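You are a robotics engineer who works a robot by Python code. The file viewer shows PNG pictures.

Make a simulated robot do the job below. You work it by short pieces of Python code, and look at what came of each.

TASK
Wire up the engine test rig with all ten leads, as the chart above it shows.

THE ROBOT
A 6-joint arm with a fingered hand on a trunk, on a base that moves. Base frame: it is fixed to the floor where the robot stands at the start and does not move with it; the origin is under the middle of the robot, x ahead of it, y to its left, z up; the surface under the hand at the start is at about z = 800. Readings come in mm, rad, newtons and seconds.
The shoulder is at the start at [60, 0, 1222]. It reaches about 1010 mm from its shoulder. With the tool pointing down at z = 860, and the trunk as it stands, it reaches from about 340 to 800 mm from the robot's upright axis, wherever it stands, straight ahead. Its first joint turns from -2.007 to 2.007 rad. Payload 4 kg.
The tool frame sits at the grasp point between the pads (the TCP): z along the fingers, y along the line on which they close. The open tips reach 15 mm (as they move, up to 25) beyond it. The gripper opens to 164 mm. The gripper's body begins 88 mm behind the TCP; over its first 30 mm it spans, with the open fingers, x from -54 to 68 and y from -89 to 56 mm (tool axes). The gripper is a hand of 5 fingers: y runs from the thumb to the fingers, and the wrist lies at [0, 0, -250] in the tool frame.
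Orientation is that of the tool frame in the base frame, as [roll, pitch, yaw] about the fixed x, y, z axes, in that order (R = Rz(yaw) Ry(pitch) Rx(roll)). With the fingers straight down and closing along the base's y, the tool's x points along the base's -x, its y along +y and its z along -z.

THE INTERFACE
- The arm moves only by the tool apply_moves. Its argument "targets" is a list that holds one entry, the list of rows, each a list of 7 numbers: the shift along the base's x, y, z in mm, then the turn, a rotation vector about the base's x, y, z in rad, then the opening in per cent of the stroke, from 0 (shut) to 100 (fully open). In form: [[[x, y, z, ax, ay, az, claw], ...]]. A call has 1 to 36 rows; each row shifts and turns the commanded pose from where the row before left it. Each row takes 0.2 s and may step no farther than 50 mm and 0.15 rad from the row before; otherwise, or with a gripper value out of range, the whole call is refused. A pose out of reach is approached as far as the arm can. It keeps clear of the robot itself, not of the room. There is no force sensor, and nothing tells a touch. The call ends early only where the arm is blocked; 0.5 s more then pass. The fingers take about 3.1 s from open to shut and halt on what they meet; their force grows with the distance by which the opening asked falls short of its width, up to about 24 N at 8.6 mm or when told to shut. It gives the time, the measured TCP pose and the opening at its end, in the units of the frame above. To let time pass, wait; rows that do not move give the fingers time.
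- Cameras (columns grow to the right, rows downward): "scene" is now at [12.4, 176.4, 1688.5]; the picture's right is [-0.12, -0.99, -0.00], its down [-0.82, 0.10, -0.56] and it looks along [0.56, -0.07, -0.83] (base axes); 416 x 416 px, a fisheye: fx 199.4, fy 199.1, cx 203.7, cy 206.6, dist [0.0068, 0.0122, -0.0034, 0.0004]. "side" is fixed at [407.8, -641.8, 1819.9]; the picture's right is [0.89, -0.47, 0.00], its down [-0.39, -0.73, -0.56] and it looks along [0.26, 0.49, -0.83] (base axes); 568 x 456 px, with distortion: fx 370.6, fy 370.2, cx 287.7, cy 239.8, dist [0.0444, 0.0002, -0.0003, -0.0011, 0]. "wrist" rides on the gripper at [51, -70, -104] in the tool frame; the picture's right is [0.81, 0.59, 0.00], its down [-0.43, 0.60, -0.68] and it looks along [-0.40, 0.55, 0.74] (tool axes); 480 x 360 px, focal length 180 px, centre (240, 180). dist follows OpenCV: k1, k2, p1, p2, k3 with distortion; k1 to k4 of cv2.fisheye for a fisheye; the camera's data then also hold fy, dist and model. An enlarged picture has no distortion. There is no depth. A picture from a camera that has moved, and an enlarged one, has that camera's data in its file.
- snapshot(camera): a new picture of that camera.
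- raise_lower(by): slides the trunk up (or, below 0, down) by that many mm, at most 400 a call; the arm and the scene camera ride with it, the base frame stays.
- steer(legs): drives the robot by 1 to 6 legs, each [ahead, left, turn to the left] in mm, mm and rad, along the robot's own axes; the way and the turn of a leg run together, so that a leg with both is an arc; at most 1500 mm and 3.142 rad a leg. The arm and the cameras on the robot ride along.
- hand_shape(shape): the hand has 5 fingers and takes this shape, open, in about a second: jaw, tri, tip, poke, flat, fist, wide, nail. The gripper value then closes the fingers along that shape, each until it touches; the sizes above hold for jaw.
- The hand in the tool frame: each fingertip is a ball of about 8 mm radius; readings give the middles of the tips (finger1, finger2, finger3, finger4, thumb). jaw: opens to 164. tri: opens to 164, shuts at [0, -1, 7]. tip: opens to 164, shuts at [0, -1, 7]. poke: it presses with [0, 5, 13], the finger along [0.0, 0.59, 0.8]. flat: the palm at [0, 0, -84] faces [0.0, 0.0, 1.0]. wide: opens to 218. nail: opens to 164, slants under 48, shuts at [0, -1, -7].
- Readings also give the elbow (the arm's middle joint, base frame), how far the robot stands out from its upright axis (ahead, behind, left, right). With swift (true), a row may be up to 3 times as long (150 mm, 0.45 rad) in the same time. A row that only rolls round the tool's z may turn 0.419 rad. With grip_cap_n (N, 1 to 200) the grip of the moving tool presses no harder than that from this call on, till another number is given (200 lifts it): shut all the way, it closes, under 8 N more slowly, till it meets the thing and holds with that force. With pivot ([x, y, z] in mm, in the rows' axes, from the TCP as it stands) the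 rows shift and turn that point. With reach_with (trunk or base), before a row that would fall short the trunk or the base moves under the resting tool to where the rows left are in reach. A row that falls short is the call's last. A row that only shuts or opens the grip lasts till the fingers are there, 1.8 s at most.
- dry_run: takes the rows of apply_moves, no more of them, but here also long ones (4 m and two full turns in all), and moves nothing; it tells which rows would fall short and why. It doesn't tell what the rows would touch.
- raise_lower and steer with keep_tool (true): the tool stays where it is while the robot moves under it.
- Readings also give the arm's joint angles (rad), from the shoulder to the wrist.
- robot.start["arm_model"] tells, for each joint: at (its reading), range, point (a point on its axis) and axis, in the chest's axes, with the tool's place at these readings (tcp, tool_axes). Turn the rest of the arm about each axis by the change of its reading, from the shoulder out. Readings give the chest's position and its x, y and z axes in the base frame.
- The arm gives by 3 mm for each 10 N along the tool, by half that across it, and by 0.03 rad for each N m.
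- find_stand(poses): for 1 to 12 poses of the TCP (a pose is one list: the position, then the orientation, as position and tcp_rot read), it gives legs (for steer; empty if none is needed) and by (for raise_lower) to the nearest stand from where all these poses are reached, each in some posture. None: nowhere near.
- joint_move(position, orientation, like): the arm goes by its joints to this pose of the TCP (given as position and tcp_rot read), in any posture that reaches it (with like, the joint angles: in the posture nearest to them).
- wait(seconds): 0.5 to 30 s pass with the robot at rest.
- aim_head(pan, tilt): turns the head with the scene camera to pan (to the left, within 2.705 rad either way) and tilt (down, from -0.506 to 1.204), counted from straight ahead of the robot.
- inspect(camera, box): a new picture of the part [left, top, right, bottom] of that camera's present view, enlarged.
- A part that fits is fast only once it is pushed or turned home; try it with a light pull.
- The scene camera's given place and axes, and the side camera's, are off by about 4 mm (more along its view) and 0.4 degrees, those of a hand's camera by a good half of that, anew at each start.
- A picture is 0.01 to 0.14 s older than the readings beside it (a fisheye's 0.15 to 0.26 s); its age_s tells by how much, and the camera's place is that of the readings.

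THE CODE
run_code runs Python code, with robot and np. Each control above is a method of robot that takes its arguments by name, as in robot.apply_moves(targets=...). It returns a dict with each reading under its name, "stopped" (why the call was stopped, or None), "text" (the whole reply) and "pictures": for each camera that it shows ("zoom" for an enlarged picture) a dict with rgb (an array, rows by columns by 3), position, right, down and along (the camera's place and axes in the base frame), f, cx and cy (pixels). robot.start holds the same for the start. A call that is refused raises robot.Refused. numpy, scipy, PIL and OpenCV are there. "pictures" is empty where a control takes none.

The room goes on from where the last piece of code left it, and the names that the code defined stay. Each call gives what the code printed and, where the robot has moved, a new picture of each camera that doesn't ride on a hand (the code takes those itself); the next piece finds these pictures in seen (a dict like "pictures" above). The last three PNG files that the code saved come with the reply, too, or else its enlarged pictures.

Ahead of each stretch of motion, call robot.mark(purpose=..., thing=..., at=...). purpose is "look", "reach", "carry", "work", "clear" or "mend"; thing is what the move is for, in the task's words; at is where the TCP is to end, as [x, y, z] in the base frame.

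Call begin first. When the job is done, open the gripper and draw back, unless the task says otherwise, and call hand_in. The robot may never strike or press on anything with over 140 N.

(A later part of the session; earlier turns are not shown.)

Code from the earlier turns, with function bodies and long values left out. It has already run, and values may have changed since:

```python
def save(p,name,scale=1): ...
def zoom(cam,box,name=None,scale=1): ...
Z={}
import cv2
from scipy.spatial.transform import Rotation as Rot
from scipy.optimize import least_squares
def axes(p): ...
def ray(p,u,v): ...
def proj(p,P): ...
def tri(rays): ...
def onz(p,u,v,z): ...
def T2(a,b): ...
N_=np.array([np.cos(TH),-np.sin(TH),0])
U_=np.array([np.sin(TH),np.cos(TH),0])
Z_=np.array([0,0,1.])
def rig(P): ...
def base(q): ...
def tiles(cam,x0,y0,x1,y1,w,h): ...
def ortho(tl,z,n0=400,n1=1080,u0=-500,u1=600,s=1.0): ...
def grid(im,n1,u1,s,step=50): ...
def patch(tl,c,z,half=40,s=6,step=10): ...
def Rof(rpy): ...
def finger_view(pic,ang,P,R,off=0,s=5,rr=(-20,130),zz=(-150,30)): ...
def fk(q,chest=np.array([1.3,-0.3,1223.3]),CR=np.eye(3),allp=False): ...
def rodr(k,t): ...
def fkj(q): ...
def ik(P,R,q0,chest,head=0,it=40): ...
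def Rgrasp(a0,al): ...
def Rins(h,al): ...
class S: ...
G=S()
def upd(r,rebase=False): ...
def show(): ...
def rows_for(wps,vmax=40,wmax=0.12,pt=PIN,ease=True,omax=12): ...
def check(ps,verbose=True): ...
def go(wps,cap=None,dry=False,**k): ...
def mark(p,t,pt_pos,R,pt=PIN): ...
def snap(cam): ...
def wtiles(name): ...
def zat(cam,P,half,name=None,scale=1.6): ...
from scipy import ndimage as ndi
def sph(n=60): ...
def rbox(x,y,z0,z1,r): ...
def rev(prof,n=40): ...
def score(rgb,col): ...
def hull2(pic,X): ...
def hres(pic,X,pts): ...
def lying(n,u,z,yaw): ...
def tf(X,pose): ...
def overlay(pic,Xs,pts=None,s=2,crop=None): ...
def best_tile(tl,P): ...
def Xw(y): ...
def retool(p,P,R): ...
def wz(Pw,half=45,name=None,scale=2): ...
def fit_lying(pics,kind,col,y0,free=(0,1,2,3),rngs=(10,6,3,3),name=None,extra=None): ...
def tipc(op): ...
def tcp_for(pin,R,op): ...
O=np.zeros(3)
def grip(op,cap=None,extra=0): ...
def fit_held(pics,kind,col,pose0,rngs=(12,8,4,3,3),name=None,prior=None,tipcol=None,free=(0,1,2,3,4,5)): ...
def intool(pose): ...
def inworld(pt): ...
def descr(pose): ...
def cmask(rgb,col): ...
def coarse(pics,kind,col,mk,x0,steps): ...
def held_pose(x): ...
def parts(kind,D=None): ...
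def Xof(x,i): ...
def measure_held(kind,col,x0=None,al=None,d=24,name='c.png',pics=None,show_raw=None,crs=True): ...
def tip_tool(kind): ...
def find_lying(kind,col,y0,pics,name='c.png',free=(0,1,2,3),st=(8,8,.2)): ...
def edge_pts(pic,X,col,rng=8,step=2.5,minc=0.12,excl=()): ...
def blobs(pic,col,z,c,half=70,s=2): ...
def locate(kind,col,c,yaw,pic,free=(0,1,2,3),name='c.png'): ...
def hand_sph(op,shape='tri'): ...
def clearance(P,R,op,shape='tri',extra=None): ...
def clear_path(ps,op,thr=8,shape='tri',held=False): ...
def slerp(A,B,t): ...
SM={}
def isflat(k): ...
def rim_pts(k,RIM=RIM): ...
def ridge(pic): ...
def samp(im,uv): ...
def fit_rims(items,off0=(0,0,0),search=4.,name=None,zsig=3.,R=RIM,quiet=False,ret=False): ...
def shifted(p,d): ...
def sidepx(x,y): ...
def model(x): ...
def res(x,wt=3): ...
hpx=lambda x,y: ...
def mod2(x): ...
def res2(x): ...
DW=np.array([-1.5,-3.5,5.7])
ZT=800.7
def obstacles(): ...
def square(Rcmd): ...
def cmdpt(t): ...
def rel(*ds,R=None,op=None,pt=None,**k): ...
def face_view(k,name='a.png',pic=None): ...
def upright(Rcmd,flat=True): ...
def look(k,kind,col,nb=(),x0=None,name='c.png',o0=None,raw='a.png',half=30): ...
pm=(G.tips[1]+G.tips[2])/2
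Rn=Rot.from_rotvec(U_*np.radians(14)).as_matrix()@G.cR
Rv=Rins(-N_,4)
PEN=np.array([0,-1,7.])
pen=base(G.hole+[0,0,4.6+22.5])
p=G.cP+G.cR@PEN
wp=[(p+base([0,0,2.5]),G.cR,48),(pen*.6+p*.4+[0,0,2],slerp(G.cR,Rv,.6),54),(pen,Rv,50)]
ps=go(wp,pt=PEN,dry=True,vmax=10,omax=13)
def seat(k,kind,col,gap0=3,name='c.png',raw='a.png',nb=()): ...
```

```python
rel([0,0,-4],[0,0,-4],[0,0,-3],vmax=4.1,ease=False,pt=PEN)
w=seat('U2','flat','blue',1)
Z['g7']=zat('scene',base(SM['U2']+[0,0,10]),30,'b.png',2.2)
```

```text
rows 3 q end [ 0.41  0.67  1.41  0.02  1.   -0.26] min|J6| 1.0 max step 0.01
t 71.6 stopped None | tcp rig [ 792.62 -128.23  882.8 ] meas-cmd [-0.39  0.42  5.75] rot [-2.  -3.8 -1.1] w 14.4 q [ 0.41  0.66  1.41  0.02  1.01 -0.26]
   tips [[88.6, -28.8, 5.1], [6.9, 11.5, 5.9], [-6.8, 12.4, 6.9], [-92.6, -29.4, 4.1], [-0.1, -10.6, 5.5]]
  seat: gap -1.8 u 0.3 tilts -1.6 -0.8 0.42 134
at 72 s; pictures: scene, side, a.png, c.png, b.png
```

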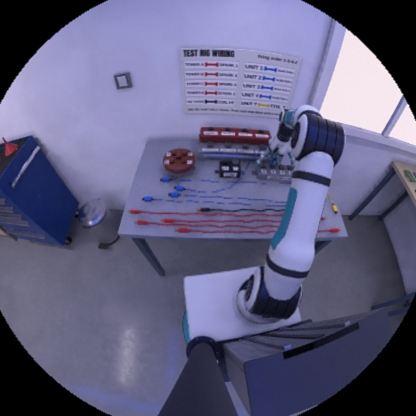

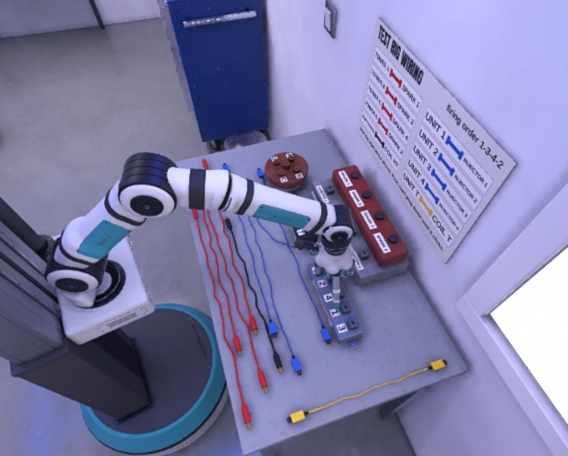

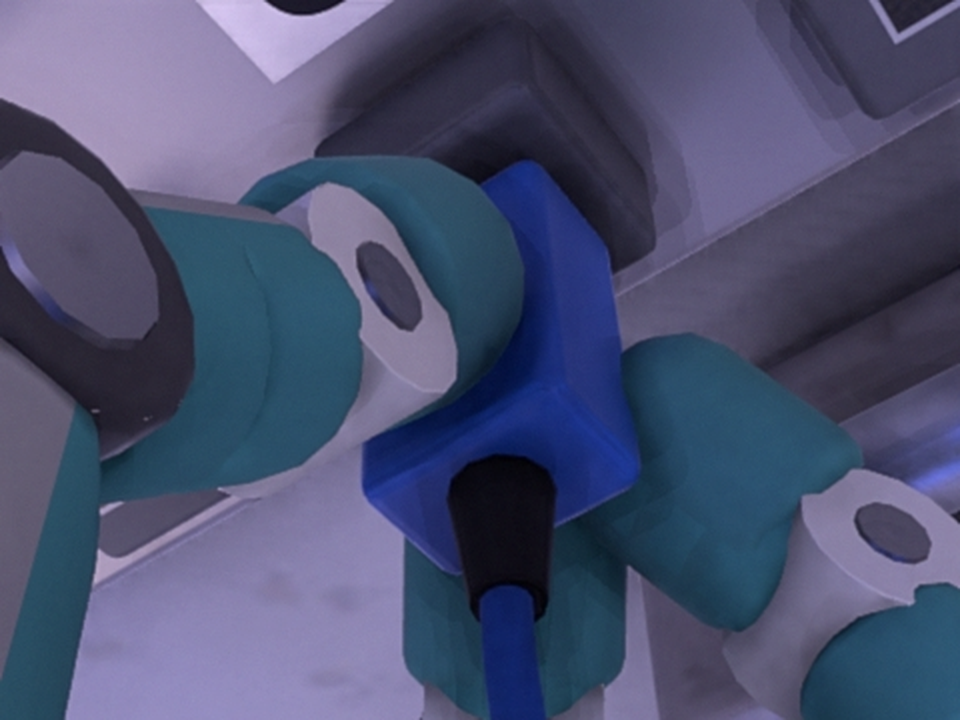

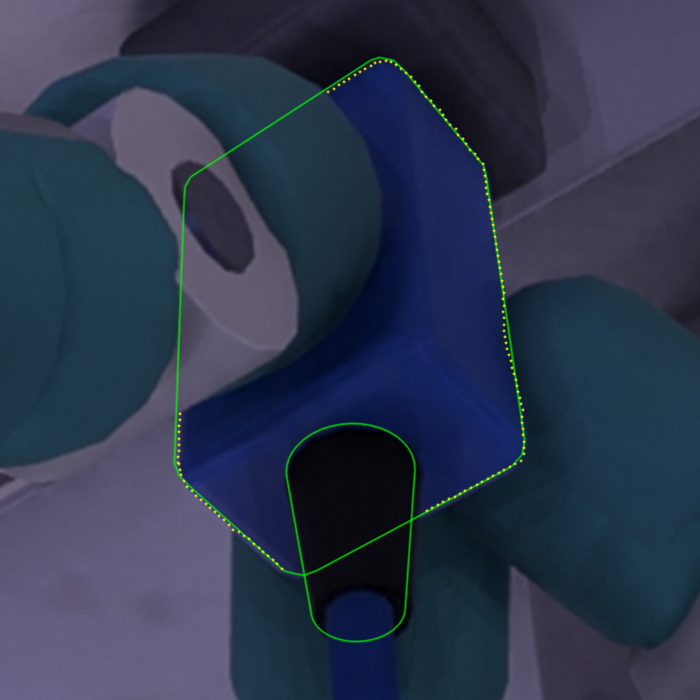

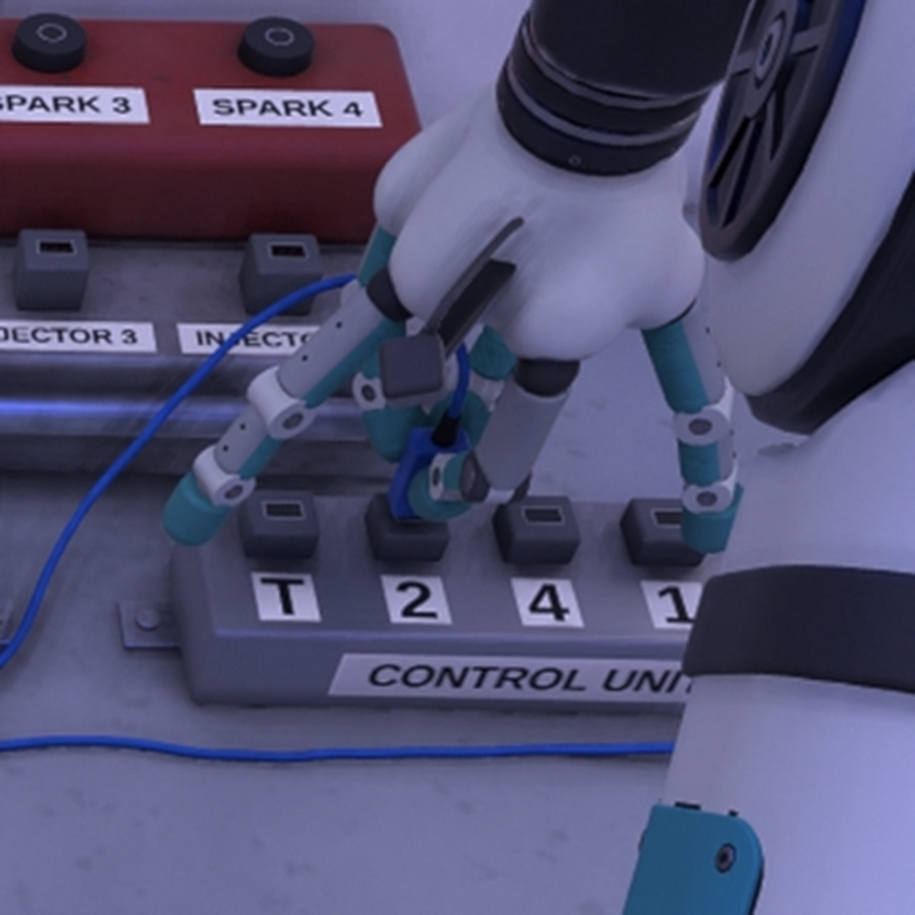

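```python
rel([0,0,4.2],[0,0,4.2],vmax=4.3,ease=False,pt=PEN)
w=seat('U2','flat','blue',1)
```

```text
rows 2 q end [ 0.41  0.66  1.4   0.02  1.02 -0.26] min|J6| 1.01 max step 0.01
t 72.4 stopped None | tcp rig [ 792.87 -129.2   884.1 ] meas-cmd [-0.14 -0.55 -1.35] rot [ 0.   2.2 -0.1] w 14.2 q [ 0.41  0.65  1.41  0.02  1.01 -0.26]
   tips [[88.6, -28.8, 5.1], [6.7, 12.6, 6.2], [-6.8, 12.4, 6.9], [-92.6, -29.4, 4.1], [-0.1, -10.6, 5.5]]
  seat: gap 5.7 u 0.3 tilts -2.0 -0.8 0.4 134
at 72 s; pictures: scene, side, a.png, c.png
```

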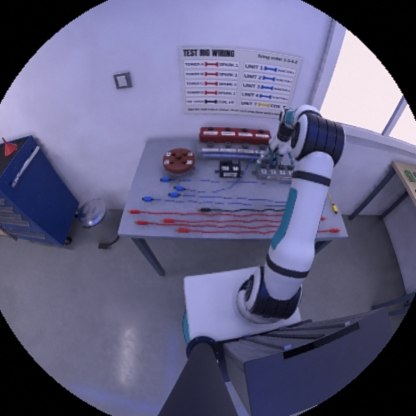

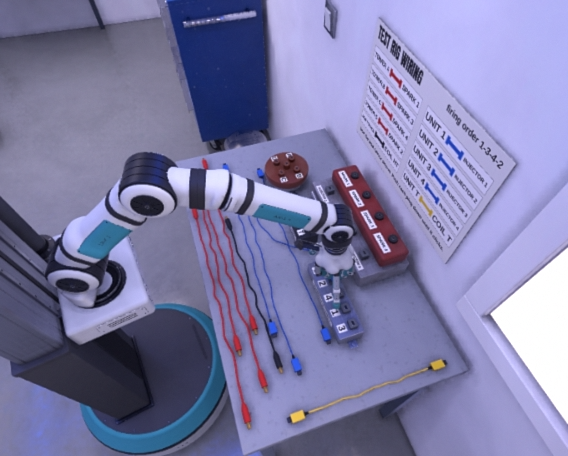

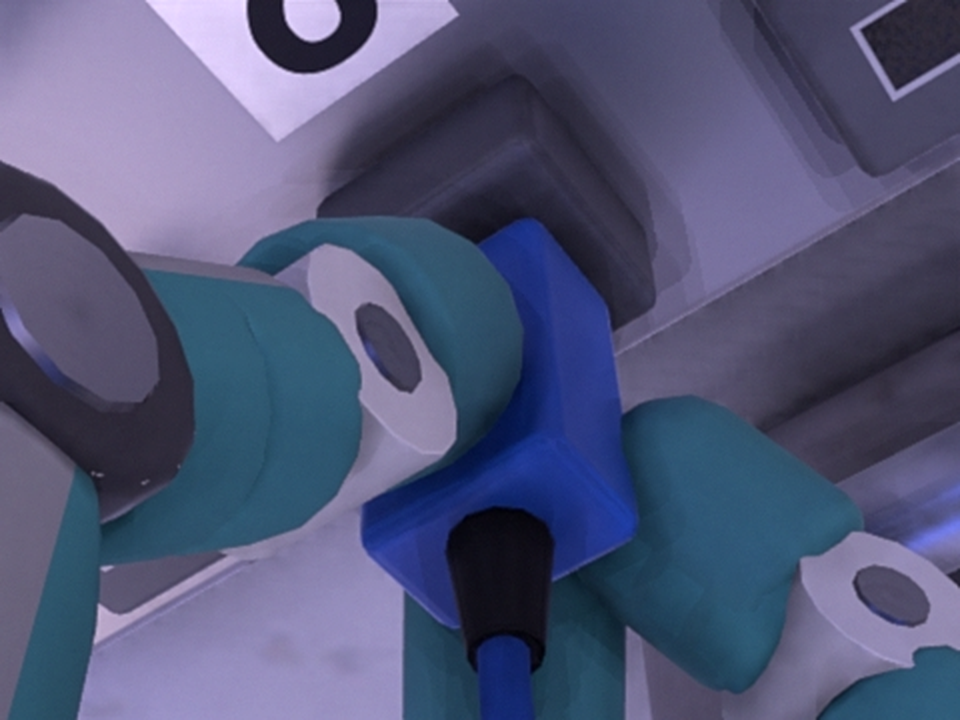

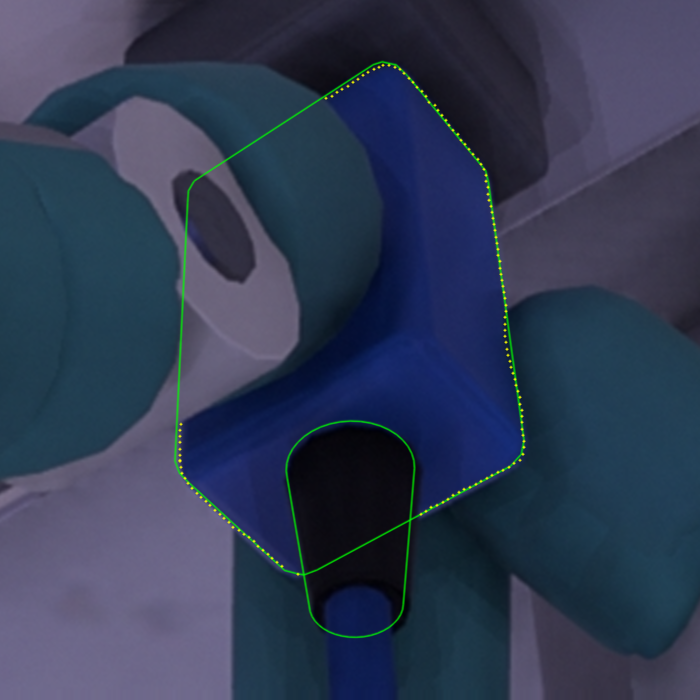

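```python
G.plugged['U2']='b2'
mark('clear','blue lead at UNIT 2',G.cP+[0,0,60],G.cR,O)
rel([0,0,-1.5],op=56,omax=60,ease=False,pt=PEN)
grip(56)
w=seat('U2','flat','blue',1,nb=('UT','U4'))
def topview(cam,name,z=802,box=None,s=1.3):
    tl=tiles('side',170,120,440,380,95,76) if cam=='side' else tiles('scene',115,115,310,225,66,66)
    save(grid(ortho(tl,z,s=s),1080,600,s),name); return tl
TH2=topview('scene','b.png')
```

```text
rows 1 q end [ 0.41  0.66  1.4   0.02  1.01 -0.26] min|J6| 1.01 max step 0.01
t 73.6 stopped None | tcp rig [ 792.27 -128.59  883.6 ] meas-cmd [-0.74  0.06 -0.35] rot [-1.   0.2  0.9] w 56.9 q [ 0.41  0.65  1.41  0.02  1.01 -0.26]
   tips [[113.6, -37.0, -11.6], [21.4, 28.8, 6.2], [-21.4, 28.4, 6.7], [-112.1, -37.2, -11.5], [0.9, -35.8, 5.8]]
t 74.7 stopped None | tcp rig [ 793.41 -127.5   884.9 ] meas-cmd [0.4  1.15 0.95] rot [-1.   0.2  0.9] w 57.1 q [ 0.41  0.65  1.41  0.02  1.01 -0.26]
   tips [[113.6, -37.0, -11.6], [21.4, 28.8, 6.2], [-21.4, 28.4, 6.7], [-112.1, -37.2, -11.5], [0.9, -35.8, 5.8]]
  rims: shift [-0.94 -4.23  7.54] res 0.84 [('UT', 48), ('U4', 48)]
  seat: gap 2.1 u 0.1 tilts -0.1 -1.2 0.34 198
at 75 s; pictures: scene, side, a.png, c.png, b.png
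```

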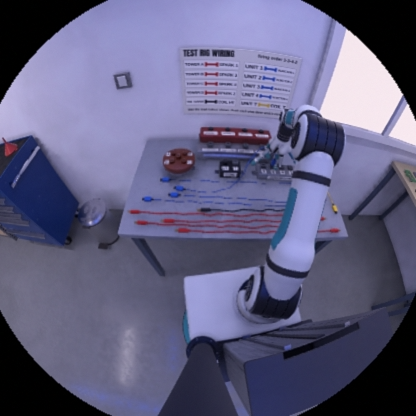

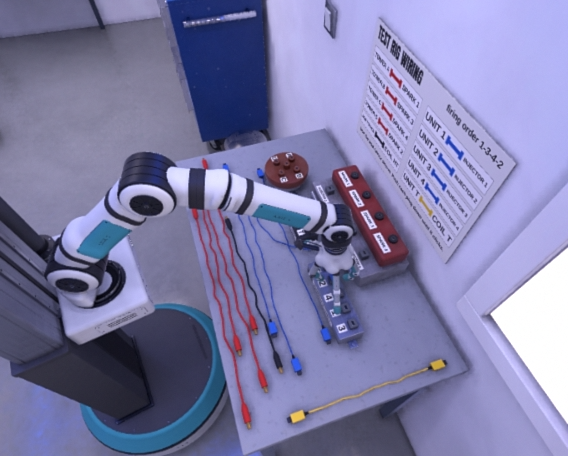

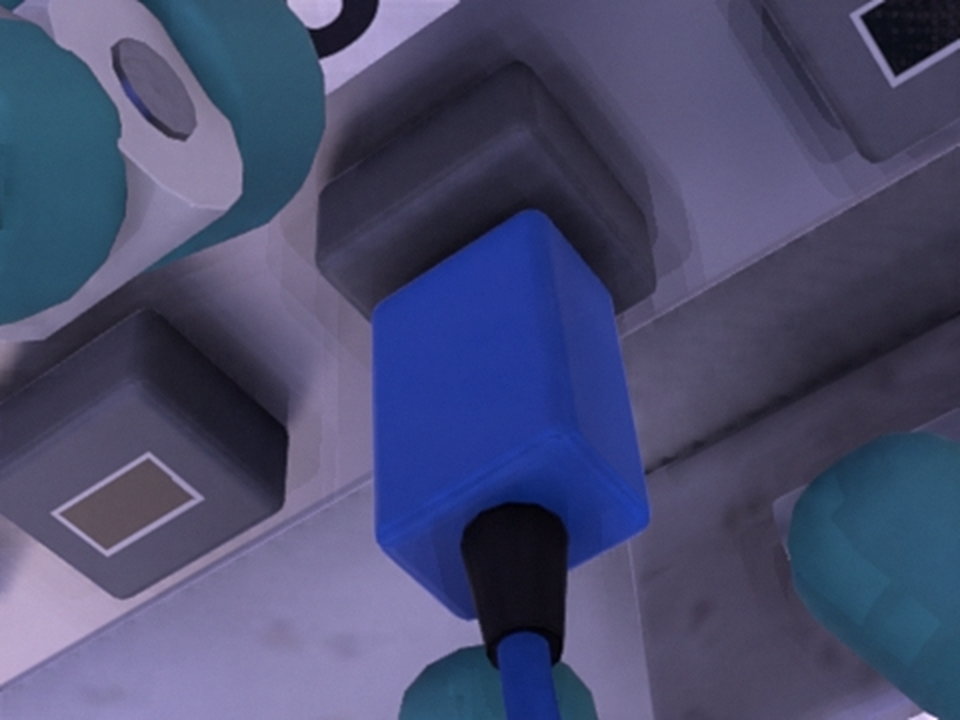

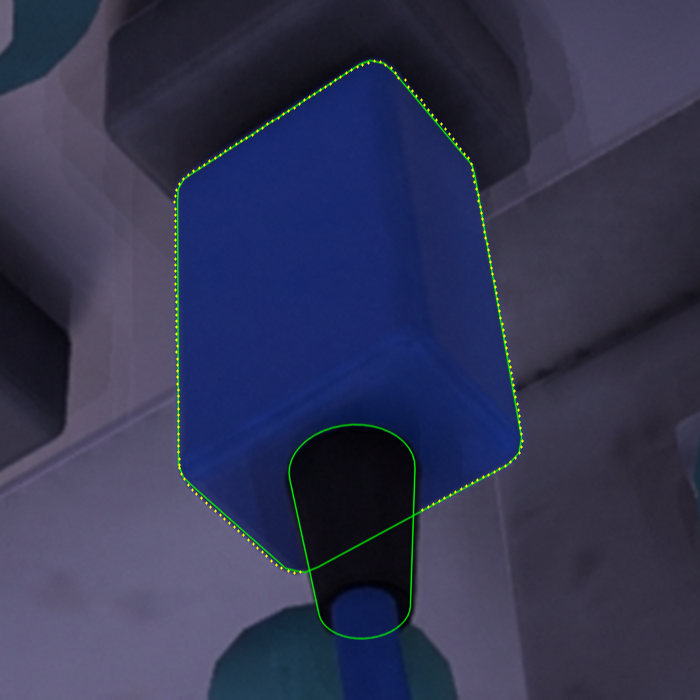

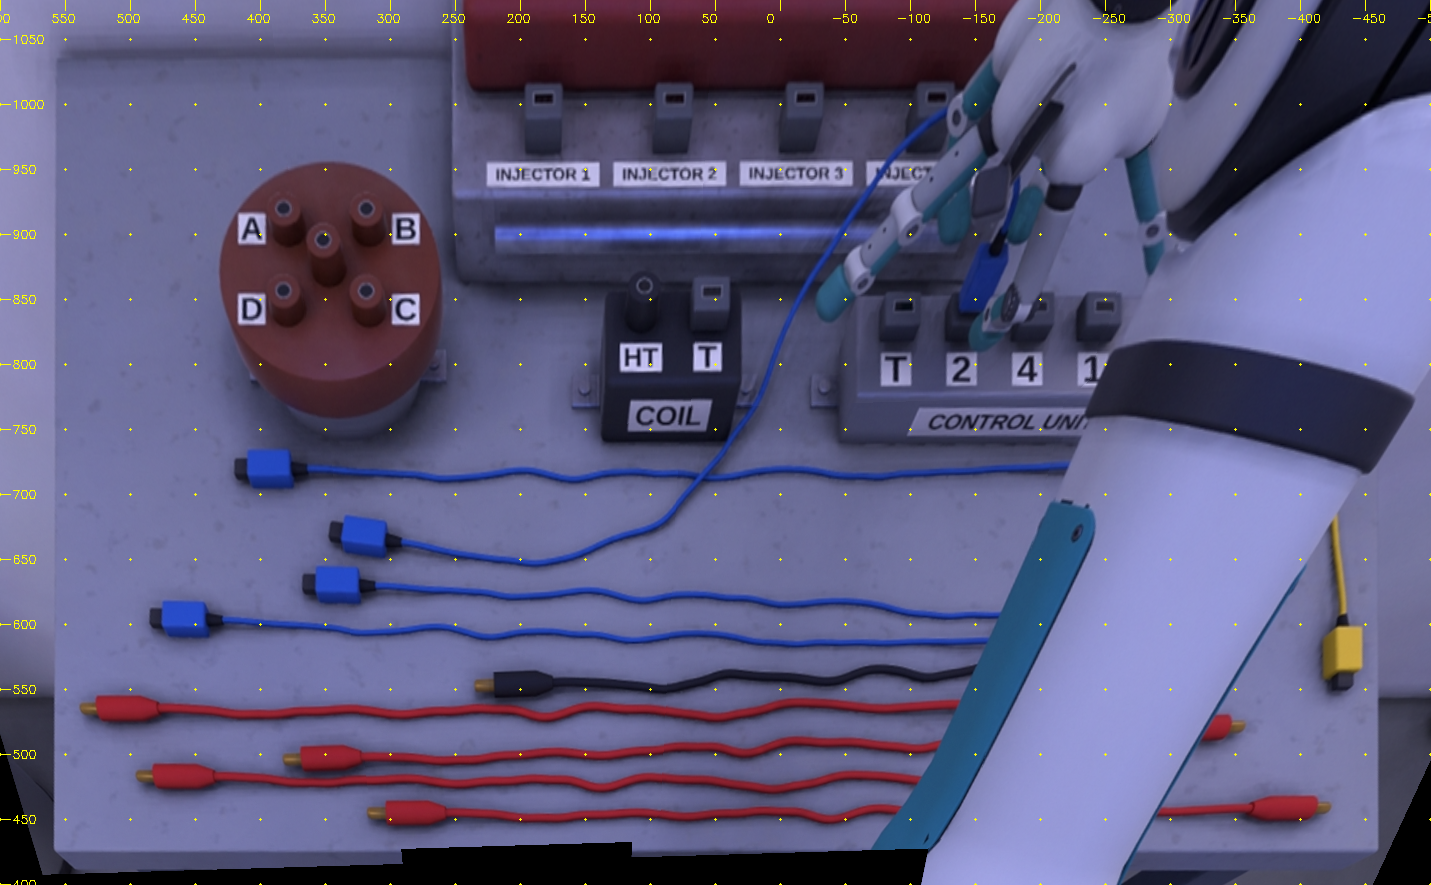

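```python
ZC=dict(flat=ZT+7.1,round=ZT+8.2)
G.lying={}   # name: (n,u of the face, yaw, kind), arm frame
def fx2arm(n,u): return n+DW[0]*0,u+DW[1]*.8
for k,(n,u,yw,kd) in dict(b1L=(720.7,406.5,90,'flat'),b1R=(719.5,-281.5,-90,'flat'),b3L=(629,358,88,'flat'),b3R=(612,-320,-92,'flat'),b4L=(604,474.5,88,'flat'),b4R=(586,-213,-91,'flat'),
    kL=(553.5,224,90,'round'),kR=(570.3,-307,-89,'round'),r1L=(536,525,90,'round'),r1R=(536,-185.5,-90,'round'),r2L=(496.3,369,92,'round'),r2R=(518,-341,-89,'round'),
    r3L=(483.4,482,90,'round'),r3R=(477.5,-229,-90,'round'),r4L=(454.7,304,90,'round'),r4R=(455,-407,-90,'round'),yF=(989,-434,0,'flat'),yN=(559,-434,180,'flat'),b2L=(669,336,80,'flat')).items():
    G.lying[k]=(*fx2arm(n,u),np.radians(yw),kd)
G.target=None
_obst2=obstacles
def obstacles():
    bx,cy=_obst2()
    for k,(n,u,yw,kd) in G.lying.items():
        if k==G.target: continue
        for d in ((7,17,26) if kd=='flat' else (6,16,26,34)): cy.append(('L'+k,np.array([n-d*np.cos(yw),u-d*np.sin(yw)]),10 if kd=='flat' else 8,(ZT,ZT+(14 if kd=='flat' else 15))))
    return bx,cy
def clearance(P,R,op,shape='tri',extra=None):
    nm,C,rad=hand_sph(op,shape)
    if extra is not None: nm=nm+['plug']*len(extra[0]); C=np.vstack([C,extra[0]]); rad=np.r_[rad,extra[1]]
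    Q=rig(C@R.T+P); bx,cy=obstacles(); out={}; nm=np.array(nm)
    def put(k,d):
        for g in set(nm[d<25]): out[(g,k)]=min(out.get((g,k),99),d[nm==g].min())
    for k,a,b,c in bx:
        lo=np.array([a[0],b[0],c[0]]); hi=np.array([a[1],b[1],c[1]]); q=np.maximum(lo-Q,Q-hi); put(k,np.linalg.norm(np.maximum(q,0),axis=1)+np.minimum(q.max(1),0)-rad)
    for k,c,r,zz in cy:
        q=np.stack([np.linalg.norm(Q[:,:2]-c,axis=1)-r,np.maximum(zz[0]-Q[:,2],Q[:,2]-zz[1])],1); put(k,np.linalg.norm(np.maximum(q,0),axis=1)+np.minimum(q.max(1),0)-rad)
    return out
def hdir(yaw): return base([np.cos(yaw),np.sin(yaw),0])
def Rg3(yaw,al,roll):
    a=hdir(yaw); return Rot.from_rotvec(a*np.radians(roll)).as_matrix()@Rgrasp(a,al)
BACK=dict(flat=25.5,round=27)
def plan_grasp(name,y=None,dys=range(-12,13,3),als=(42,45,48),rolls=(-6,-4,-2,0,2,4,6),top=3):
    G.target=name; n,u,yw,kd=G.lying[name] if y is None else y; pin=base([n,u,ZT+8.6])-BACK[kd]*hdir(yw); out=[]
    for dy in dys:
        for al in als:
            for ro in rolls:
                R=Rg3(yw+np.radians(dy),al,ro); c={}
                for op in (56,42):
                    for k,d in clearance(tcp_for(pin,R,op),R,op).items():
                        if not(k[1]=='table' and k[0] in('f2','f3')): c[k]=min(c.get(k,99),d)
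                m=min([6]+list(c.values())); out.append((m-.1*abs(dy)-.12*abs(al-43)-.35*abs(ro),dy,al,ro,{'-'.join(k):round(float(v),1) for k,v in c.items() if v<5}))
    out.sort(key=lambda a:-a[0])
    for o in out[:top]: print('  ',round(o[0],1),o[1:])
    return out[0][1:4]
p=zat('scene',base([668,320,802]),30); yb=locate('flat','blue',(668,320),np.radians(85),shifted(p,DW),free=(0,1,3)) if False else None
def locate(kind,col,c,yaw,pic,free=(0,1,2,3),name='c.png'):
    zc=ZC[kind]; b=blobs(pic,col,zc,c)[0]; d=b[1]*np.sign(b[1]@[np.cos(yaw),np.sin(yaw)]); f=b[0]+d*(16.4 if kind=='flat' else 20)
    return find_lying(kind,col,[f[0],f[1],zc,np.arctan2(d[1],d[0])],[pic],name=name,free=free,st=(4,4,.15))
yb=locate('flat','blue',(668,318),np.radians(85),shifted(p,DW),free=(0,1,3)); G.lying['b2L']=(yb[0],yb[1],yb[3],'flat')
yb=locate('flat','blue',(629,340),np.radians(88),shifted(p,DW),free=(0,1,3),name='b.png'); G.lying['b3L']=(yb[0],yb[1],yb[3],'flat')
gp=plan_grasp('b2L')
```

```text
plug [668.25 332.24 807.8 ] yaw deg 81.3 res 0.07 n 49
  plug [628.98 352.88 807.8 ] yaw deg 88.8 res 0.08 n 50
   -1.1 (6, 42, -6, {'f1-cap': 2.9, 'f1-C': 1.7})
   -1.3 (9, 42, -6, {'f1-cap': 2.9, 'f1-D': 1.8})
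   -1.5 (6, 45, -6, {'f1-cap': 1.4, 'f1-C': 3.8, 'f1-D': 3.7})
at 75 s; pictures: c.png, b.png
```

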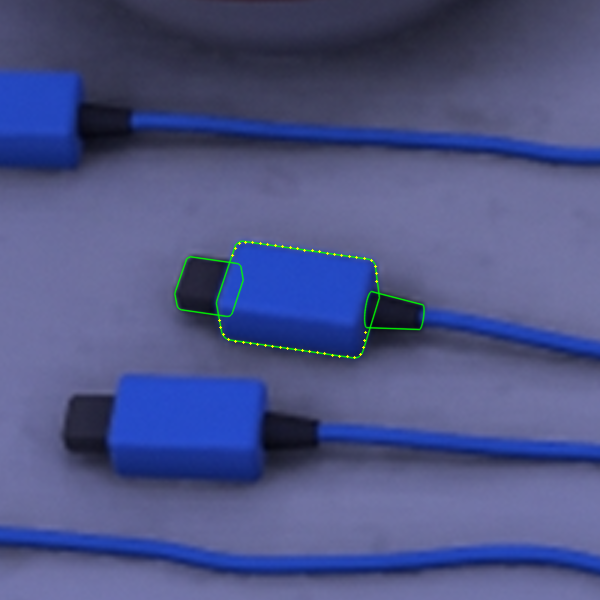

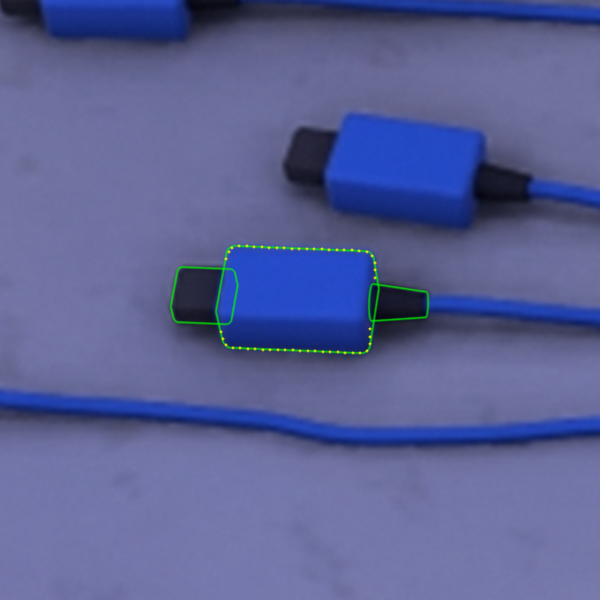

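```python
OPEN=dict(flat=58,round=51); HOLD=dict(flat=35.5,round=28.5)
def grasp_pose(name,gp,dz=0):
    n,u,yw,kd=G.lying[name]; R=Rg3(yw+np.radians(gp[0]),gp[1],gp[2]); return base([n,u,ZT+7.3+dz])-BACK[kd]*hdir(yw),R
def reach(name,gp,via,thing,dry=False,h=24,**k):
    """via: (rig point of the TCP, share of the turn)"""
    G.target=name; G.gp=gp; kd=G.lying[name][3]; pin,R=grasp_pose(name,gp); op=OPEN[kd]
    wp=[(base(p),slerp(G.cR,R,s),op) for p,s in via]+[(tcp_for(pin+[0,0,h],R,op),R,op)]
    ps=go(wp,pt=O,dry=True,**k); clear_path(ps,op)
    if dry: return ps
    mark('reach',thing,tcp_for(pin,R,op),R,O); go(wp,pt=O,**k)
def sight(name,col,name_png='c.png'):
    n,u,yw,kd=G.lying[name]; c=np.array([n,u])-17*np.array([np.cos(yw),np.sin(yw)]); pic=wz(base([*c,ZC[kd]]),45,'a.png')
    y=locate(kd,col,c,yw,pic,name=name_png); G.y=y; return y
p=rig(G.cP)
via=[(p+[-8,0,32],0.0),(p+[-70,10,75],.08),([675,60,985],.55),([662,255,915],.97)]
gp=(6,42,-5.5)
ps=reach('b2L',gp,via,'blue lead, left plug',dry=True)
reach('b2L',gp,via,'blue lead, left plug')
y=sight('b2L','blue'); Z['g6']=zat('side',base([760,100,850]),120,'b.png')
```

```text
rows 20 q end [-0.08  0.5   2.    1.31  0.81  0.76] min|J6| 0.81 max step 0.13
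  near: {}
  rows 20 q end [-0.08  0.5   2.    1.31  0.81  0.76] min|J6| 0.81 max step 0.13
  near: {}
  rows 20 q end [-0.08  0.5   2.    1.31  0.81  0.76] min|J6| 0.81 max step 0.13
t 79.6 stopped None | tcp rig [662.99 324.1  860.2 ] meas-cmd [0.46 2.14 1.4 ] rot [ 0.6 -5.   2.1] w 58.8 q [-0.08  0.49  2.    1.31  0.81  0.76]
   tips [[113.6, -37.0, -11.6], [22.1, 30.0, 5.8], [-22.0, 29.7, 6.8], [-113.2, -36.6, -10.4], [0.2, -36.5, 5.9]]
  plug [672.65 330.06 806.7 ] yaw deg 81.1 res 0.1 n 94
at 80 s; pictures: scene, side, a.png, c.png, b.png
```

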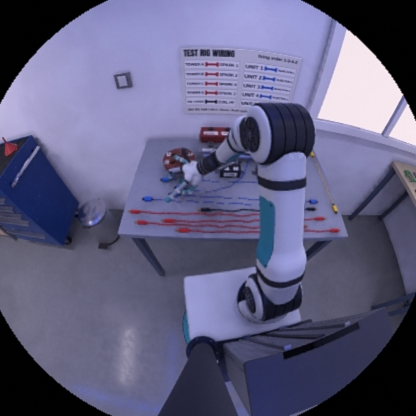

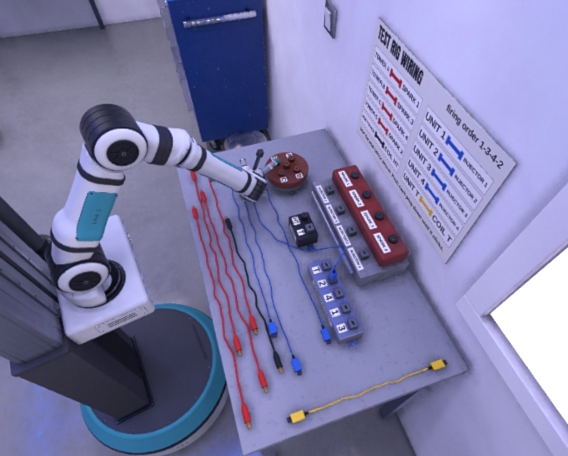

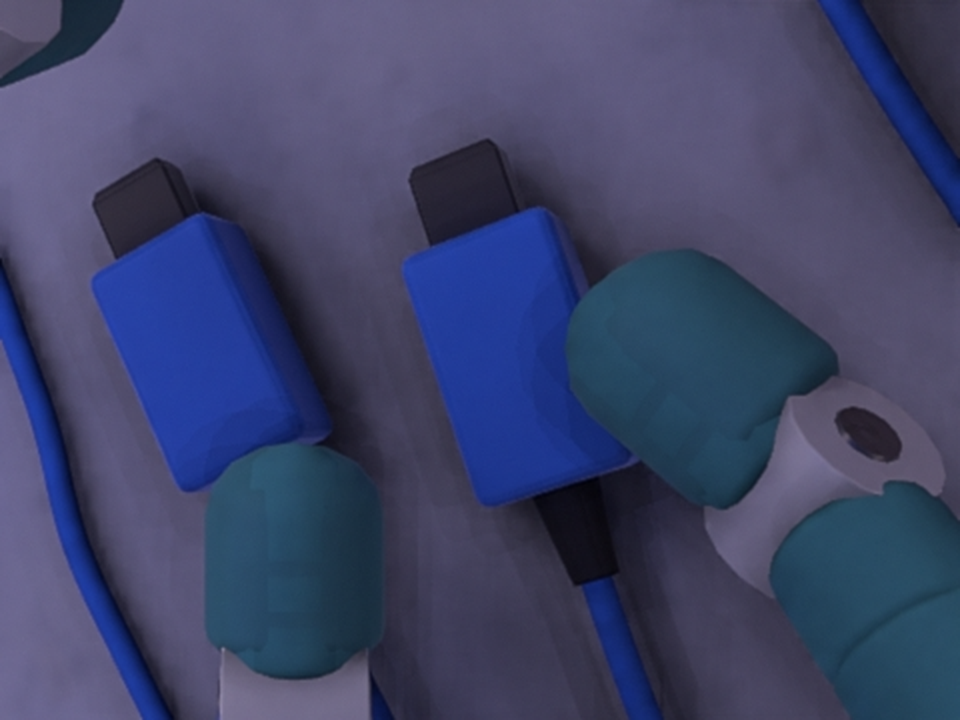

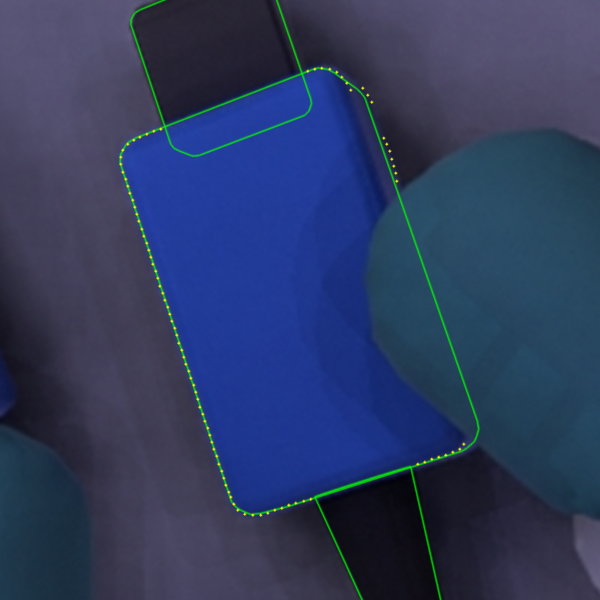

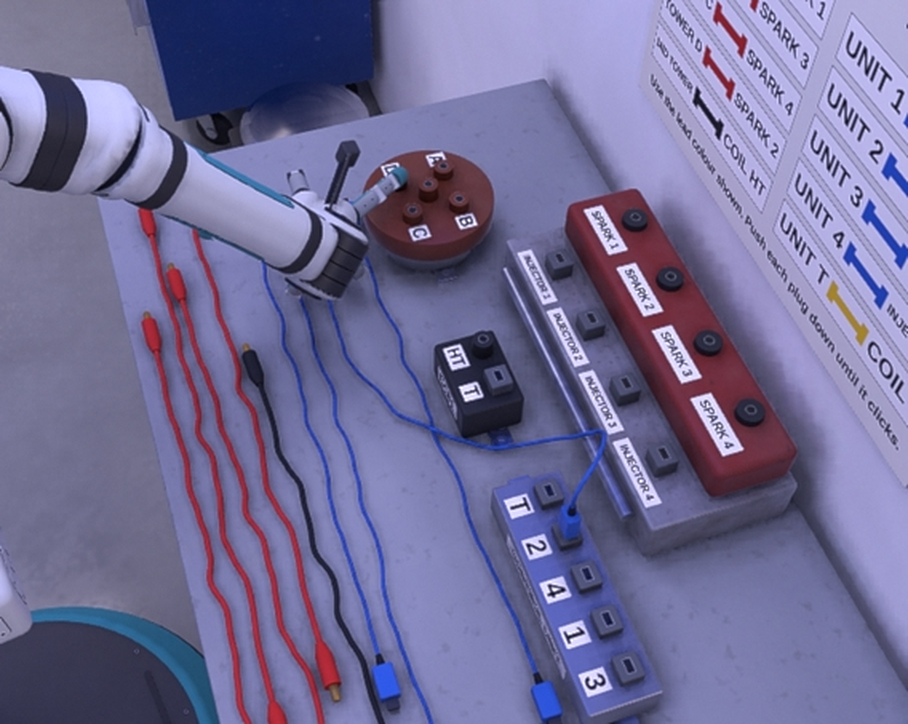

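```python
def pinch(name,col,y=None,back=None,dz=0,hold=None):
    y=G.y if y is None else y; kd=G.lying[name][3]; gp=G.gp; a0=hdir(y[3]); R=Rg3(y[3]+np.radians(gp[0]),gp[1],gp[2])
    zt=np.clip(y[2]-(ZC[kd]-ZT),ZT-2,ZT+2); pin=base([y[0],y[1],zt+7.0+dz])-(back or BACK[kd])*a0; op=OPEN[kd]; h=hold or HOLD[kd]
    wp=[(tcp_for(pin+[0,0,9],R,op),R,op),(tcp_for(pin+[0,0,1],R,op),R,op),(tcp_for(pin,R,op-6.5),R,op-6.5),(tcp_for(pin,R,op-12.5),R,op-14),(tcp_for(pin,R,op-15),R,h+3.6),(tcp_for(pin,R,op-15),R,h)]
    clear_path([(w[0],w[1]) for w in wp[1:2]],op,thr=3)
    go(wp,pt=O,vmax=10,omax=6.5,ease=False); G.kind,G.col=kd,col; G.lying.pop(name)
    return measure_held(kd,col,al=gp[1]+2,d=back or BACK[kd],show_raw='a.png')
def measure_held(kind,col,x0=None,al=None,d=24,name='c.png',pics=None,show_raw=None,crs=True):
    mid=(G.tips[1]+G.tips[2])/2
    if x0 is None: x0=np.r_[mid+d*np.array([0,-np.sin(np.radians(al)),np.cos(np.radians(al))]),al,0,0]
    x0=np.array(x0,float)
    if pics is None: pics=[wz(tf(np.array([0,0,-10.]),held_pose(x0)),42,show_raw)]
    G.hpics=pics; x1=x0
    if crs:
        xc=coarse(pics,kind,col,lambda w:held_pose([x0[0],w[0],w[1],w[2],w[3],x0[5]]),[x0[1],x0[2],x0[3],x0[4]],[3,3,3,1.5])
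        x1=[x0[0],xc[0],xc[1],xc[2],xc[3],x0[5]]
    def prior(pose):
        t=intool(pose); a=t[1][:,2]; s=(mid-t[0])@a; c=t[0]+s*a
        return np.array([(c[0]-mid[0])*.5]*4+[t[1][:,0]@np.cross([1,0,0],a)*(5 if kind=='flat' else 30)]*3)
    pose=fit_held(pics,kind,col,held_pose(x1),rngs=(12,8,5,3,3),name=name,prior=prior,tipcol='dark' if kind=='flat' else 'gold')
    t=intool(pose); a=t[1][:,2]; s=(mid-t[0])@a; off=mid-t[0]-s*a
    e=Rot.from_matrix(t[1]).as_euler('XYZ',degrees=True); G.hx=np.r_[t[0],e]; G.held=t
    print('  held: face',t[0],'alpha,lean,roll',e,'| pinch behind face',round(-s,1),'off axis',off@t[1],G.fitres)
    return pose
pose=pinch('b2L','blue')
def fixed_seat(k,kind,col,cam='side',nb=None,name=None,pic=None):
    pic=pic or zat(cam,base(SM[k]+[0,0,15]),38 if cam=='side' else 33)
    o=fit_rims([(pic,j) for j in nb],zsig=.05,quiet=True) if nb else np.zeros(3)
    Rw=np.stack([U_,N_,-Z_],1); PT=parts(kind); mk=lambda w:(base(SM[k]+o+[0,0,w[0]]),Rw); w=np.array([1.])
    for rg in (6,3,3):
        M={j:tf(v,mk(w)) for j,v in PT.items()}; e=edge_pts(pic,M['body'],col,rng=rg,excl=[M['boot']] if 'boot' in M else [],step=1.5)
        s=least_squares(lambda w:hres(pic,tf(PT['body'],mk(w)),e),w,loss='cauchy',f_scale=.6); w=s.x
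    print('  ',k,cam,'gap %.1f'%w[0],np.median(abs(s.fun)).round(2),len(e)); im=overlay(pic,[tf(v,mk([0])) for j,v in PT.items() if j!='tip'],None,4,500)
    if name: save(im,name)
    return im
save(fixed_seat('U2','flat','blue',nb=('UT','U4')),'b.png',1.5)
```

```text
near: {'f3-table': (-3.3, 0), 'f1-C': (0.3, 0), 'f2-table': (1.0, 0)}
  rows 6 q end [-0.06  0.57  1.99  1.35  0.8   0.68] min|J6| 0.8 max step 0.03
t 81.8 stopped None | tcp rig [666.19 315.9  830.8 ] meas-cmd [-0.91  0.16  1.88] rot [-2.6 -8.9 -1.6] w 31.6 q [-0.07  0.56  2.    1.36  0.79  0.67]
   tips [[112.0, -37.2, -10.2], [17.9, 21.4, 7.9], [-18.2, 18.4, 7.4], [-111.2, -35.5, -8.7], [0.5, -25.1, 6.5]]
  held: face [-0.94  5.15 31.39] alpha,lean,roll [48.28  4.86 14.81] | pinch behind face 26.6 off axis [ 0.93 -8.42  0.  ] (np.float64(0.33), 256)
   U2 side gap 2.8 0.4 114
at 83 s; pictures: scene, side, a.png, c.png, b.png
```

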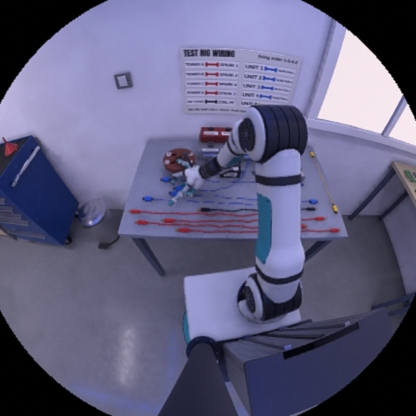

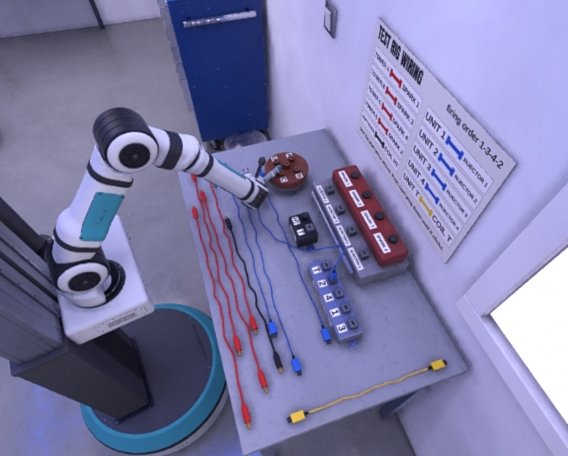

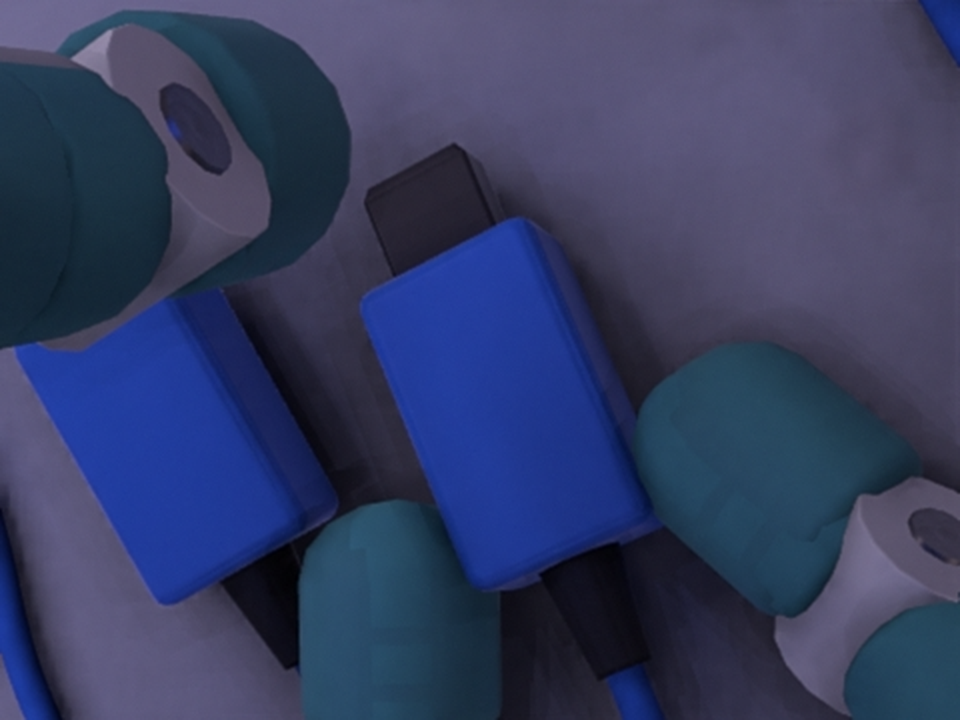

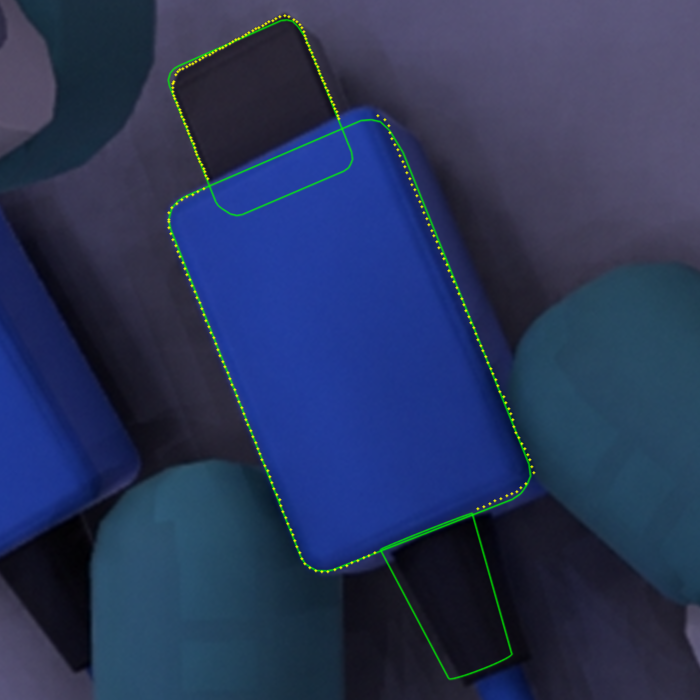

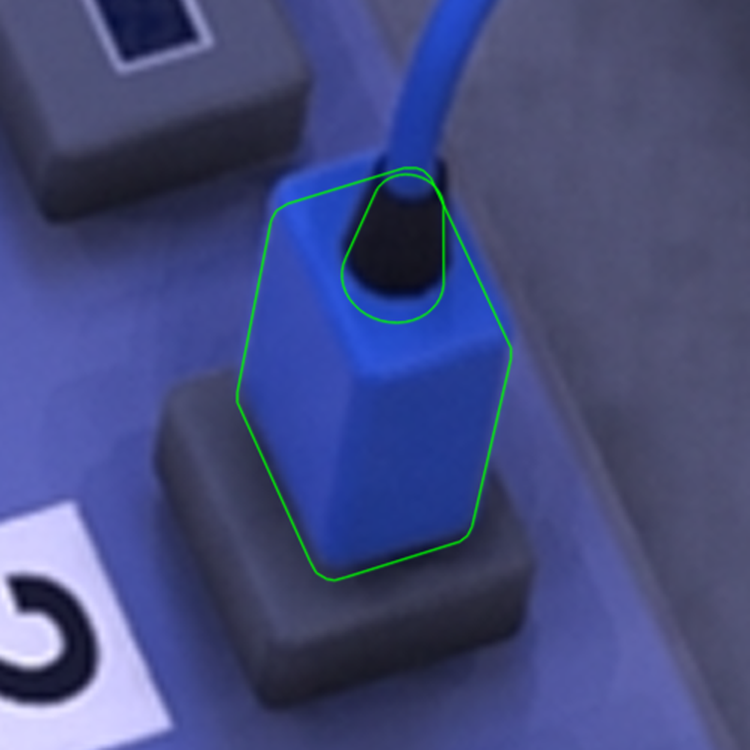

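```python
def cmask(rgb,col):
    a=cv2.GaussianBlur(rgb.astype(np.float32),(0,0),1.0)+1; r,g,b=a[...,0],a[...,1],a[...,2]
    if col=='blue': return (b>1.8*r)&(b>1.72*g)
    if col=='red': return (r>1.55*g)&(r>1.15*b)&~((g>0.9*b)&(r<2*g))
    if col=='yellow': return (r>1.2*b)&(g>1.05*b)
    if col=='dark': return (r+g+b<150)&(g<1.3*r)&(r<1.4*g)&(b<2*r)
    if col=='teal': return (g>1.3*r)&(b<1.6*g)
    if col=='gold': return (r>1.15*b)&(r<1.75*g)&(g>0.92*b)
def cscore(rgb,col):
    a=cv2.GaussianBlur(rgb.astype(np.float32),(0,0),0.8)+4; r,g,b=a[...,0],a[...,1],a[...,2]
    if col=='blue': return np.clip(np.log(b/np.maximum(r,g)),.33,.62)*3
    if col=='red': return np.clip(np.log(r/g),.1,.6)*2
    if col=='yellow': return np.clip(np.log(r/b),-.15,.25)*2
    return None
def edge_pts(pic,X,col,rng=8,step=2.5,minc=0.12,excl=()):
    if '_s'+col not in pic:
        pic['_s'+col]=(score(pic['rgb'],col),cscore(pic['rgb'],col),ndi.distance_transform_edt(~cmask(pic['rgb'],col)),ndi.distance_transform_edt(~cmask(pic['rgb'],'teal')))
    sc,cs,dm,dt=pic['_s'+col]; H,W=sc.shape; v,_=hull2(pic,X); v=np.vstack([v,v[:1]])
    s=np.r_[0,np.cumsum(np.linalg.norm(np.diff(v,axis=0),axis=1))]; t=np.arange(0,s[-1],step)
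    f=lambda t:np.stack([np.interp(t%s[-1],s,v[:,0]),np.interp(t%s[-1],s,v[:,1])],1)
    p=f(t); d=f(t+1.5)-f(t-1.5); nr=np.stack([d[:,1],-d[:,0]],1); nr/=np.linalg.norm(nr,axis=1)[:,None]
    k=np.arange(-rng-1,rng+1.01,.25); Q=p[:,None]+k[None,:,None]*nr[:,None]
    def grad(im): return -ndi.gaussian_filter1d(ndi.map_coordinates(im,[Q[...,1]-.5,Q[...,0]-.5],order=1,mode='nearest'),3,axis=1,order=1,mode='nearest')*4
    gr=grad(sc); gc=gr if cs is None else grad(cs); out=[]; eqs=[hull2(pic,E)[1] for E in excl]
    for i in range(len(p)):
        j=np.argmax(gc[i,4:-4])+4
        if gc[i,j]*3<minc or not(gc[i,j]>=gc[i,j-1] and gc[i,j]>=gc[i,j+1]): continue
        g=gc[i]
        if cs is not None:
            a,b=max(j-6,1),min(j+4,len(k)-1); j2=a+np.argmax(gr[i,a:b])
            if gr[i,j2]>=gr[i,j2-1] and gr[i,j2]>=gr[i,j2+1] and gr[i,j2]>0.01: j=j2; g=gr[i]
        o=0.5*(g[j-1]-g[j+1])/(g[j-1]-2*g[j]+g[j+1]-1e-12); q=p[i]+(k[j]+o*.25)*nr[i]
        if not(3<q[0]<W-3 and 3<q[1]<H-3): continue
        if any((e[:,:2]@q+e[:,2]).max()<1.5 for e in eqs): continue
        if dm[int(q[1]),int(q[0])]>(6 if col=='gold' else 3.5): continue
        out.append(q)
    return np.array(out).reshape(-1,2)
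pose=measure_held('flat','blue',al=44,d=26)
```

```text
held: face [ 0.78  0.97 23.66] alpha,lean,roll [36.88 -5.87 -3.18] | pinch behind face 23.9 off axis [-3.7   5.33  0.  ] (np.float64(0.36), 235)
at 83 s; pictures: c.png
```

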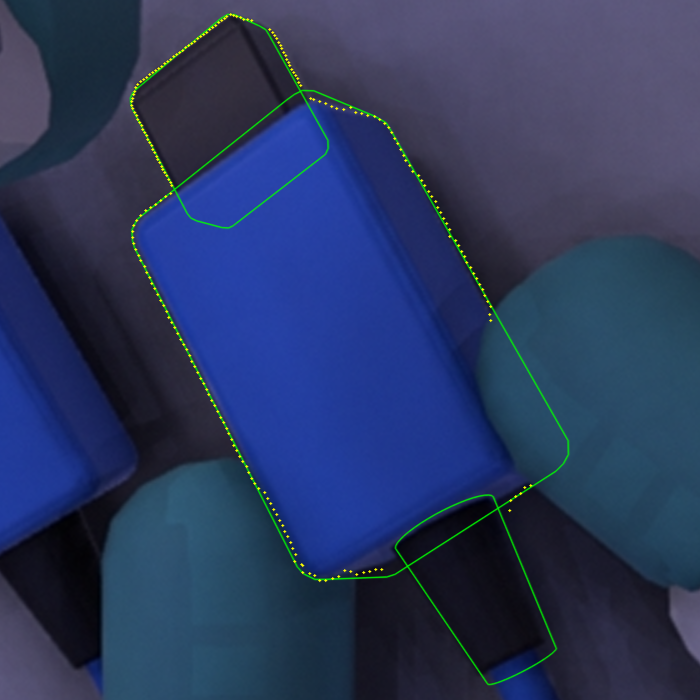

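```python
r=robot.wait(seconds=0.5); upd(r); show()
pose=measure_held('flat','blue',al=44,d=25,show_raw='a.png')
Z['g7']=zat('scene',pose[0],30,'b.png',2.2)
```

```text
t 83.3 stopped None | tcp rig [666.6  315.86 832.5 ] meas-cmd [-0.5   0.13  3.58] rot [-4.1  0.2 -1.8] w 35.9 q [-0.07  0.56  1.99  1.35  0.79  0.69]
   tips [[112.8, -36.5, -11.5], [15.2, 21.2, 7.1], [-15.7, 22.6, 7.1], [-112.1, -37.4, -11.7], [-0.2, -24.4, 5.6]]
  held: face [ 0.76  1.16 24.12] alpha,lean,roll [36.48 -5.38 -4.81] | pinch behind face 25.8 off axis [-3.99  6.25  0.  ] (np.float64(0.46), 235)
at 83 s; pictures: scene, side, a.png, c.png, b.png
```

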